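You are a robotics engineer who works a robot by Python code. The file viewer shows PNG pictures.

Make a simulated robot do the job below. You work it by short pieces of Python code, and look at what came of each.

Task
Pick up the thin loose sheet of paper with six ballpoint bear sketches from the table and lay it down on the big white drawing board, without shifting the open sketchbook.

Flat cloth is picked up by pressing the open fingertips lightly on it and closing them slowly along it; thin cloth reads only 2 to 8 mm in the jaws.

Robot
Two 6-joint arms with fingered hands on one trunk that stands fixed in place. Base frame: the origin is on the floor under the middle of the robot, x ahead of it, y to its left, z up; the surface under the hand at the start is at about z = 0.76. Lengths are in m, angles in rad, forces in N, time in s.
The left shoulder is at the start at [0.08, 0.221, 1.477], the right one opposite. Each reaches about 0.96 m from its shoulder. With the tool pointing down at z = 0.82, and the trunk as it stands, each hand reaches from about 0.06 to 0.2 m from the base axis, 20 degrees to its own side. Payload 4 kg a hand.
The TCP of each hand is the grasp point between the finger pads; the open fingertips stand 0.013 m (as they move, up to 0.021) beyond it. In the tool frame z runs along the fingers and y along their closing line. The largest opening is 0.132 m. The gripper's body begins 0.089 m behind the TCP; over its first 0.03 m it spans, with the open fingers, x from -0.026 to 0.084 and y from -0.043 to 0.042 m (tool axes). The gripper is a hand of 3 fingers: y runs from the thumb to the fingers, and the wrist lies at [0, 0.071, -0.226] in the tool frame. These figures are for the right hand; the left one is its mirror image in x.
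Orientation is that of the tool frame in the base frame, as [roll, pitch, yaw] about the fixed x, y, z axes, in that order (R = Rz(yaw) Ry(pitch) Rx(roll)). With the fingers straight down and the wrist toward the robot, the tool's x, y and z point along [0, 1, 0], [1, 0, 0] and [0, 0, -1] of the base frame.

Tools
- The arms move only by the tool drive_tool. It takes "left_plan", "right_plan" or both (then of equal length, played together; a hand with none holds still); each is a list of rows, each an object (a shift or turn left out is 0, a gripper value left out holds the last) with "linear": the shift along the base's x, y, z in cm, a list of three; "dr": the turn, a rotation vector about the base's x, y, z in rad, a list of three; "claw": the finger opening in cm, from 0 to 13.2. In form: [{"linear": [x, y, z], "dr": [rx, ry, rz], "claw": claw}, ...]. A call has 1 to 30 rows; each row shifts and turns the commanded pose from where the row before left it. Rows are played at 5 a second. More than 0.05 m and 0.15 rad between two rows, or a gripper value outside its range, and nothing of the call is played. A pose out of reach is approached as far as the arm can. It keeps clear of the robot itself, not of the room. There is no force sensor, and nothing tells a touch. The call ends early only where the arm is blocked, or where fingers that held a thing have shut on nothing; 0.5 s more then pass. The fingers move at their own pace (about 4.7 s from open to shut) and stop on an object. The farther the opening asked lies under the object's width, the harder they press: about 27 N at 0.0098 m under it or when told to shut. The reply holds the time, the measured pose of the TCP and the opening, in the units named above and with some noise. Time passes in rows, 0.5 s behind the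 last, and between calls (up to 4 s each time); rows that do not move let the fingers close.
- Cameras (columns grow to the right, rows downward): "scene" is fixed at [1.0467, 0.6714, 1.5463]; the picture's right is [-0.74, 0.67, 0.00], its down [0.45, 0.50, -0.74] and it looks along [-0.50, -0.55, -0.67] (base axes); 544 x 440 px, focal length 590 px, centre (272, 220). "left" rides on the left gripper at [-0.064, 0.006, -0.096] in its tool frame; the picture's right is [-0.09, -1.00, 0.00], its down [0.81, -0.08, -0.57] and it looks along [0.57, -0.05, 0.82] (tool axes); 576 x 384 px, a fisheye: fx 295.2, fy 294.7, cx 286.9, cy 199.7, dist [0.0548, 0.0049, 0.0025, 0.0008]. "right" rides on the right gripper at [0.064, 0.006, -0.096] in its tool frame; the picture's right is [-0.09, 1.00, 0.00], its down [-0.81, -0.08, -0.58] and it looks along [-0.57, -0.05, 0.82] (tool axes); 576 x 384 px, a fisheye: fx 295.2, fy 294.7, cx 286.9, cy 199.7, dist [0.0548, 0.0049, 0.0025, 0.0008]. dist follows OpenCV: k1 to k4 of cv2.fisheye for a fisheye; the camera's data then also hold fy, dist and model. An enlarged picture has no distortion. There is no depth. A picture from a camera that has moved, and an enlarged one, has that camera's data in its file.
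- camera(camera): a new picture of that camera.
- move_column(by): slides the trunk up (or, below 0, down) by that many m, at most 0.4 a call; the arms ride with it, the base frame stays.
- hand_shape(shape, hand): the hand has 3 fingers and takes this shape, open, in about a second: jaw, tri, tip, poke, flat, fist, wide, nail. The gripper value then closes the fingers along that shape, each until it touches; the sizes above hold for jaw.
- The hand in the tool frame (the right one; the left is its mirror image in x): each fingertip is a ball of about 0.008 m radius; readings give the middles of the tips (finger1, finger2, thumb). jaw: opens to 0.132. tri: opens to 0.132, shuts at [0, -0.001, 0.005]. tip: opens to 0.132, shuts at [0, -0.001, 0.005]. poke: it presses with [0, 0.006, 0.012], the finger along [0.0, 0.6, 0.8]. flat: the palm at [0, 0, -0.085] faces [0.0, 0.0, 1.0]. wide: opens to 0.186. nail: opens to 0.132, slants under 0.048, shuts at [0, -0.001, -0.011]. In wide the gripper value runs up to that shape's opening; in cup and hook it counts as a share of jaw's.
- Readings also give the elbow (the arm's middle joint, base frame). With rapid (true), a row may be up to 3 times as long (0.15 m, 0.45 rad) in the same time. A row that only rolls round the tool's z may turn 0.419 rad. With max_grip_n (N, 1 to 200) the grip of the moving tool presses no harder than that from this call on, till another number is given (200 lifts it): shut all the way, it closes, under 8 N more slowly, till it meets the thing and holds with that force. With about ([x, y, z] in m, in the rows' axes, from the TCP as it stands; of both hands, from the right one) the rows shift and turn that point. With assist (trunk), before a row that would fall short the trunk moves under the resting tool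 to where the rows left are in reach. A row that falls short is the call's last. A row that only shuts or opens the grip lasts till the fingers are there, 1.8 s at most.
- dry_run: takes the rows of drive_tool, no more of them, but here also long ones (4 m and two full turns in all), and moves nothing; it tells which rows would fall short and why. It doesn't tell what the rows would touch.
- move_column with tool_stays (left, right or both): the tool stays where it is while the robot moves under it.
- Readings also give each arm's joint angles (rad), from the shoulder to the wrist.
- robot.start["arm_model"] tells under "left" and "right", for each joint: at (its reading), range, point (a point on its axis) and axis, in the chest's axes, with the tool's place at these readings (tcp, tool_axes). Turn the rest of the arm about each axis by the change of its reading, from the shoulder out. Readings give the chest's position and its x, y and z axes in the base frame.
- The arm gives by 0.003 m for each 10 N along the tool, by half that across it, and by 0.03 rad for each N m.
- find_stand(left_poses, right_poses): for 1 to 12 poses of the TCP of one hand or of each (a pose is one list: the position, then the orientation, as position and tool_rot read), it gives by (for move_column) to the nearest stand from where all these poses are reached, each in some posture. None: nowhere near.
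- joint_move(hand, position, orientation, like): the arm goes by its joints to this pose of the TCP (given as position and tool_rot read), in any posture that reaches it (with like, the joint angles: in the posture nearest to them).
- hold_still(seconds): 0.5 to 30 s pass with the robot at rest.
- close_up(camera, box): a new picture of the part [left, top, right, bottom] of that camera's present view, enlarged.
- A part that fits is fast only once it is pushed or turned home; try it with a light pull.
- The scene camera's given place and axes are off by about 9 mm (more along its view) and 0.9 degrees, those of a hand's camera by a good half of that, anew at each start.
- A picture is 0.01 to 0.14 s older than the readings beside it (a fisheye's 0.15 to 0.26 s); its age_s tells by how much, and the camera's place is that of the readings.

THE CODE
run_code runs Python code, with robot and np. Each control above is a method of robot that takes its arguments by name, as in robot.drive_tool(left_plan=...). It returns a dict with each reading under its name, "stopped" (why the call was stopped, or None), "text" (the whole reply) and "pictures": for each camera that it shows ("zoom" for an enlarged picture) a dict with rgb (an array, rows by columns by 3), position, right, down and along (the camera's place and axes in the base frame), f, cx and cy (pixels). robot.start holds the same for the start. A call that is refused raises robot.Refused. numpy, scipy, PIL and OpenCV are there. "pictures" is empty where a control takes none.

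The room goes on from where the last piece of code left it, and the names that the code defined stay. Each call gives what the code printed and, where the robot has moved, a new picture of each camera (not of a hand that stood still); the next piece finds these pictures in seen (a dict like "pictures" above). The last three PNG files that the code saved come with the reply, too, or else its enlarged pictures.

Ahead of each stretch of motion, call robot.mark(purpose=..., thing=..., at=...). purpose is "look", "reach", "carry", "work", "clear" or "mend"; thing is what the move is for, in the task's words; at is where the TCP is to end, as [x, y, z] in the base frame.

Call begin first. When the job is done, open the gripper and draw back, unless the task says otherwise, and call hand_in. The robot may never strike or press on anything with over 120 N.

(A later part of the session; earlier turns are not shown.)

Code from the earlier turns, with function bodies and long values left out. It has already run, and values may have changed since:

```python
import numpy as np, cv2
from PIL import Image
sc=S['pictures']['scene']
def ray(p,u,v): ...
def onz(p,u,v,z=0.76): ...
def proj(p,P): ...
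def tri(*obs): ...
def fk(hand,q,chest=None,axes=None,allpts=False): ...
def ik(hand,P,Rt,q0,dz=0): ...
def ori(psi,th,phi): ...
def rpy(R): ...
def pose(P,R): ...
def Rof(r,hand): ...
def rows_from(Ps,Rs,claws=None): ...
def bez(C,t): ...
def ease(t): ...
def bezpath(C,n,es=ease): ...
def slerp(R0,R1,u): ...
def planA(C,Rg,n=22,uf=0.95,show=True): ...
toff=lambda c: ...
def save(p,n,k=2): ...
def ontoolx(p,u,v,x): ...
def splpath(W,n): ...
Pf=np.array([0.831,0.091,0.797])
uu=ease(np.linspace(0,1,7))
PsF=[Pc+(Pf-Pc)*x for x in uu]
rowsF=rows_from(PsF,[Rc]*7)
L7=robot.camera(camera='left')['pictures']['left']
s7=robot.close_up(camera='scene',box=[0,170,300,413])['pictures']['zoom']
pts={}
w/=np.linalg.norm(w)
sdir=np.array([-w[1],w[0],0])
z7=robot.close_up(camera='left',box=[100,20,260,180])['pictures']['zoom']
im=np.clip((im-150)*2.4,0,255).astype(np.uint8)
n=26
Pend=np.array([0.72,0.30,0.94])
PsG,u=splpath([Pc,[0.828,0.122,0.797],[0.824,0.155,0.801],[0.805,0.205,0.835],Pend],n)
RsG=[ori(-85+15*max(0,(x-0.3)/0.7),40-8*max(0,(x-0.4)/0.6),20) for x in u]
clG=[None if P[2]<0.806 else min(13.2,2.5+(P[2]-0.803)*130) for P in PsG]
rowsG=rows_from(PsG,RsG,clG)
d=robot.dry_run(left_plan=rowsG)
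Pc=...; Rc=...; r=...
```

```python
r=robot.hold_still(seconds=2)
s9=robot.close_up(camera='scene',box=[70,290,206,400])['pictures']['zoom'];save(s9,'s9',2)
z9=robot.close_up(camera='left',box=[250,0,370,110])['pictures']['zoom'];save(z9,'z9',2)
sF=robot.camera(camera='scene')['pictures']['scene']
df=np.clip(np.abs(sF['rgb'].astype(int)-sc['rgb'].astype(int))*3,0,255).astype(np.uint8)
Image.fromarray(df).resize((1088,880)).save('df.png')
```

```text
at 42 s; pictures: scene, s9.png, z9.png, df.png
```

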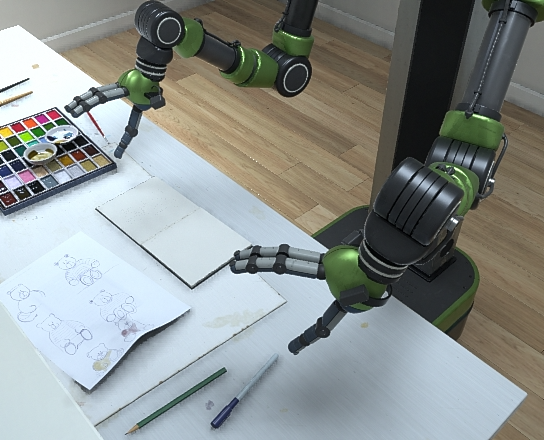

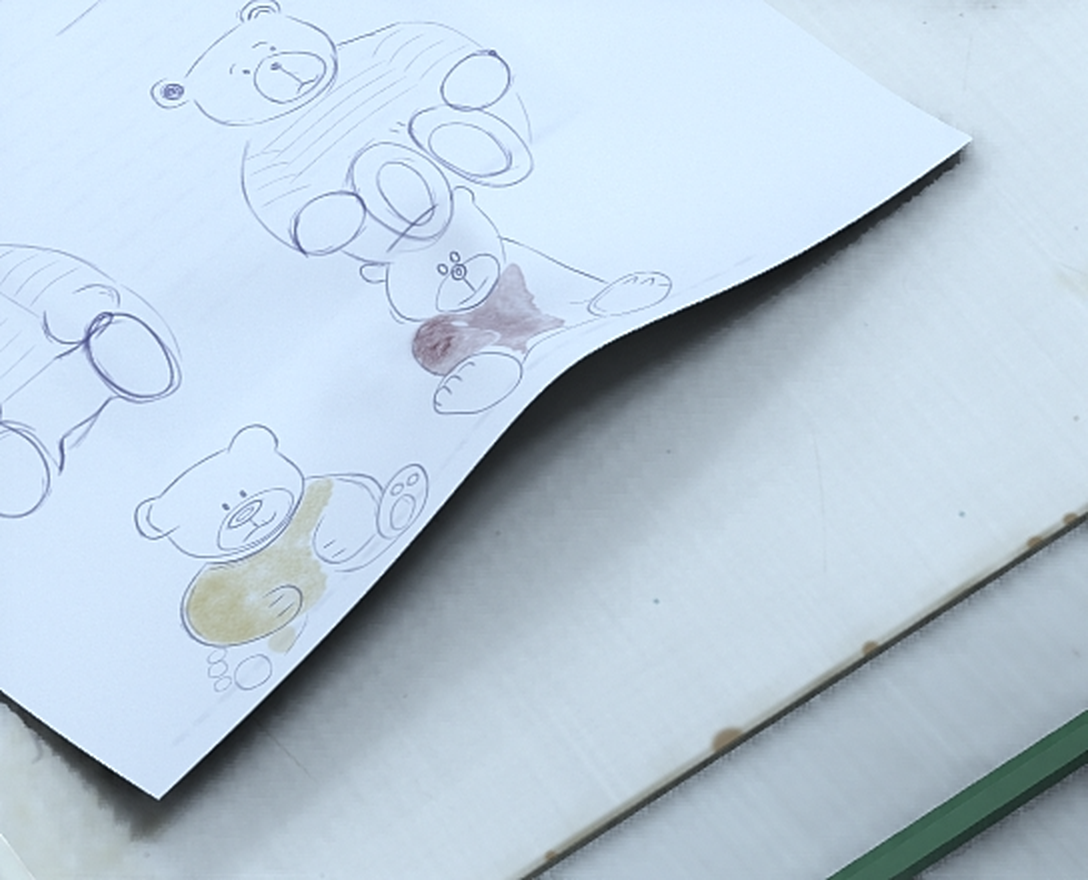

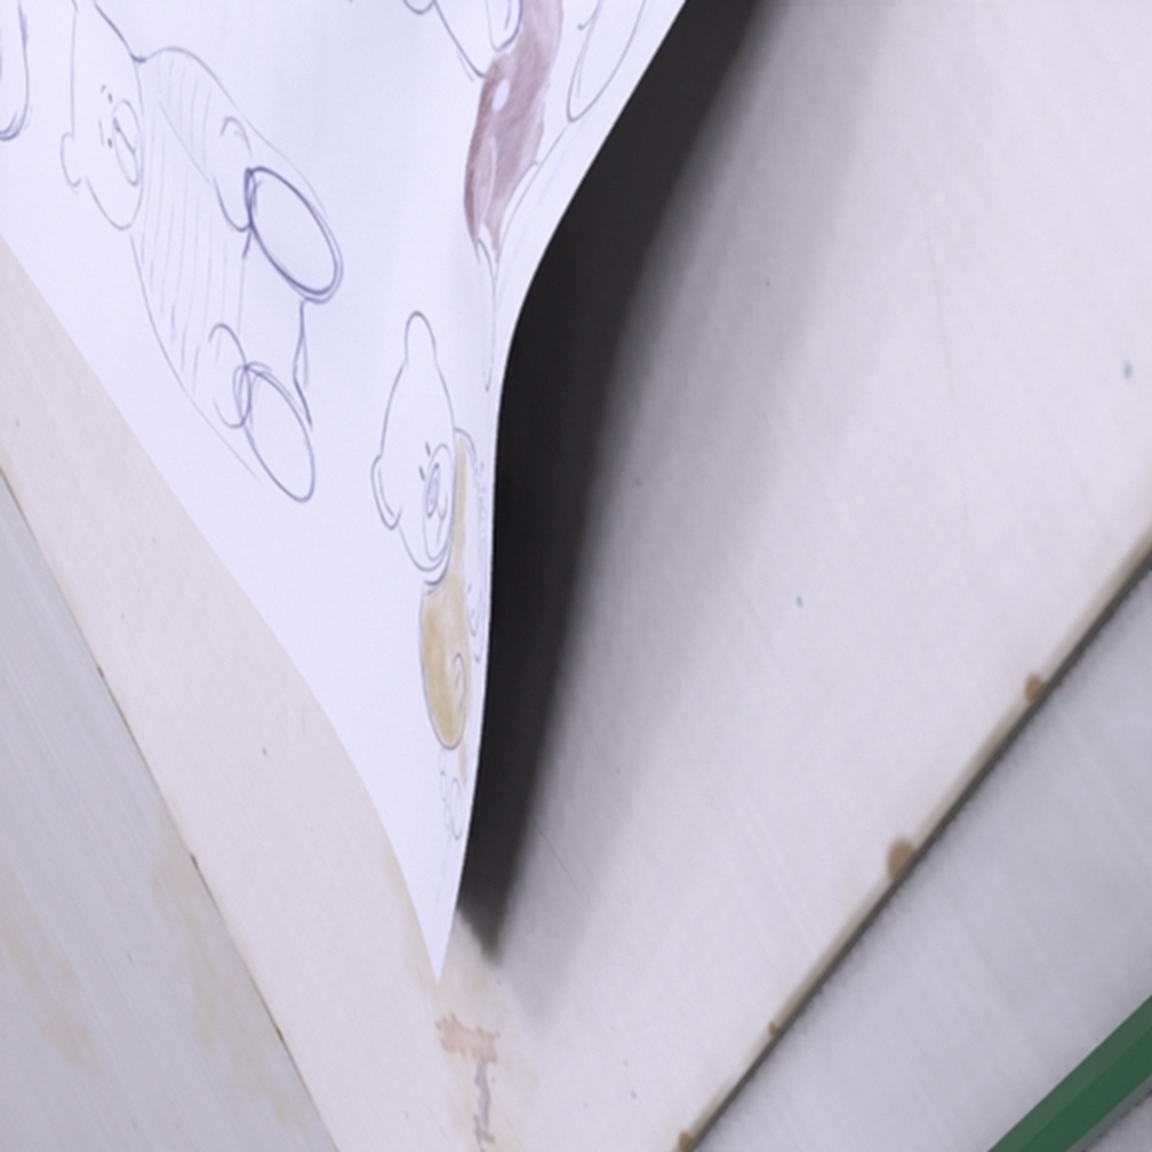

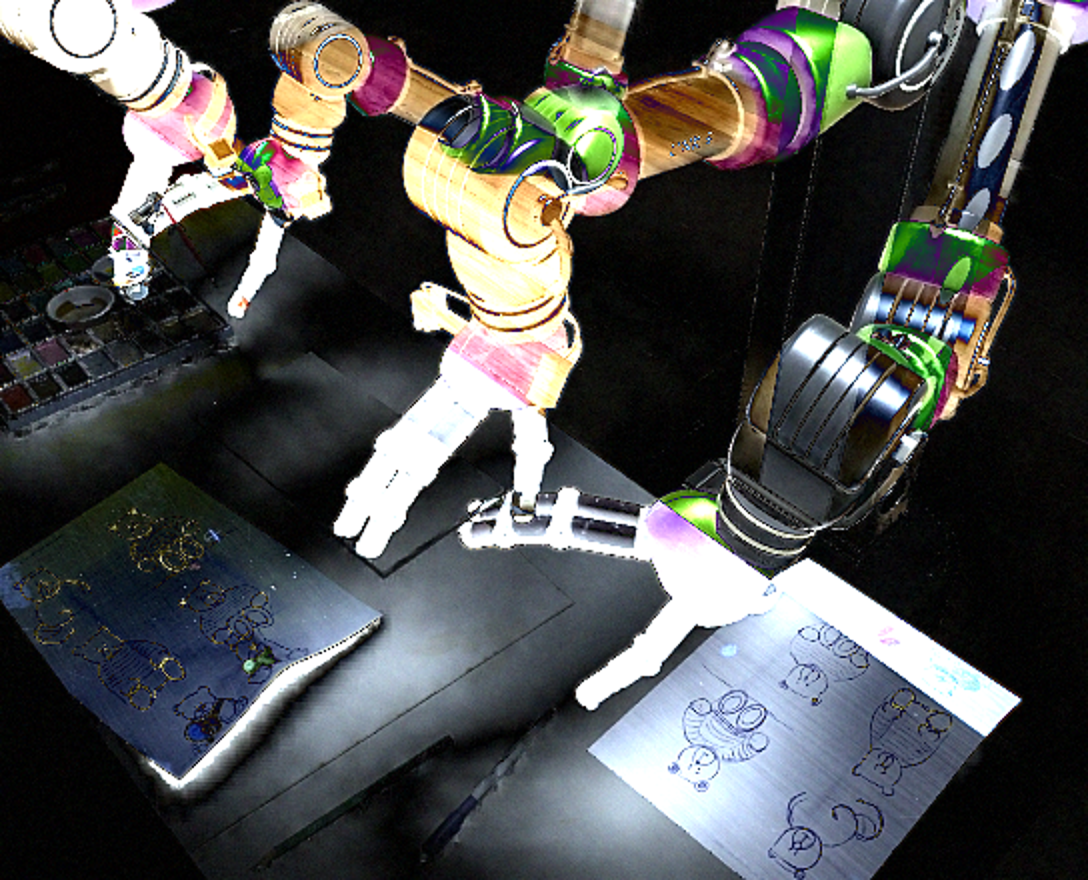

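```python
print('board speck',tri((s9,656/2,601/2),(z9,799/2,602/2)))
print('board speck',tri((s9,962/2,514/2),(z9,1128/2,370/2)))
print('board speck',tri((s9,668/2,451/2),(z9,767/2,283/2)))
print('corner',tri((s9,160/2,800/2),(z9,437/2,985/2)))
print('dot',tri((s9,459/2,326/2),(z9,500/2,95/2)))
print('nose2',tri((s9,245/2,515/2),(z9,433/2,490/2)))
print('foot',tri((s9,590/2,305/2),(z9,571/2,115/2)))
print('foot big bear',tri((s9,130/2,356/2),(z9,293/2,232/2)))
e9=np.array([(686,0),(640,75),(600,150),(560,222),(530,283),(510,345),(499,410),(495,500),(492,600),(485,720),(470,840),(437,985)],float)
ee=np.array([np.interp(np.linspace(0,11,400),np.arange(12),e9[:,k]) for k in (0,1)]).T
o1,d1=ray(s9,160/2,800/2);o2,d2=ray(z9,437/2,985/2);c=np.cross(d1,d2);ref=(o2-o1)@c/np.linalg.norm(c)
for a,b in ((680,311),(620,338),(570,367),(520,416),(450,498),(350,610)):
    o1,d1=ray(s9,a/2,b/2);es=[]
    for x,y in ee:
        o2,d2=ray(z9,x/2,y/2);c=np.cross(d1,d2);es.append(abs((o2-o1)@c/np.linalg.norm(c)-ref))
    x,y=ee[int(np.argmin(es))];print((a,b),tri((s9,a/2,b/2),(z9,x/2,y/2))[0])
```

```text
board speck (array([0.8326, 0.1557, 0.7637]), [np.float64(0.001182859063407452), np.float64(0.00118285906340733)])
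board speck (array([0.7769, 0.1795, 0.7643]), [np.float64(0.0012939788663214563), np.float64(0.0012939788663214762)])
board speck (array([0.8113, 0.1282, 0.7639]), [np.float64(0.0010534719304517589), np.float64(0.0010534719304517064)])
corner (array([0.9277, 0.1387, 0.7766]), [np.float64(0.0015400671911574176), np.float64(0.0015400671911575082)])
dot (array([0.8272, 0.0779, 0.7695]), [np.float64(0.0011276083669215042), np.float64(0.0011276083669216142)])
nose2 (array([0.8819, 0.0863, 0.7656]), [np.float64(0.0011069527820952488), np.float64(0.0011069527820952612)])
foot (array([0.8087, 0.1014, 0.7805]), [np.float64(0.0004787115238967944), np.float64(0.00047871152389681497)])
foot big bear (array([0.8799, 0.0382, 0.7666]), [np.float64(0.000625325560024387), np.float64(0.0006253255600244501)])
(680, 311) [0.7957 0.1132 0.7812]
(620, 338) [0.805  0.1029 0.771 ]
(570, 367) [0.8207 0.1128 0.7854]
(520, 416) [0.8351 0.1181 0.7881]
(450, 498) [0.8544 0.1227 0.7842]
(350, 610) [0.8808 0.128  0.7788]
at 42 s; pictures: none, as the robot has not moved
```

Request:
hand_in()

```text
Handed in.
```

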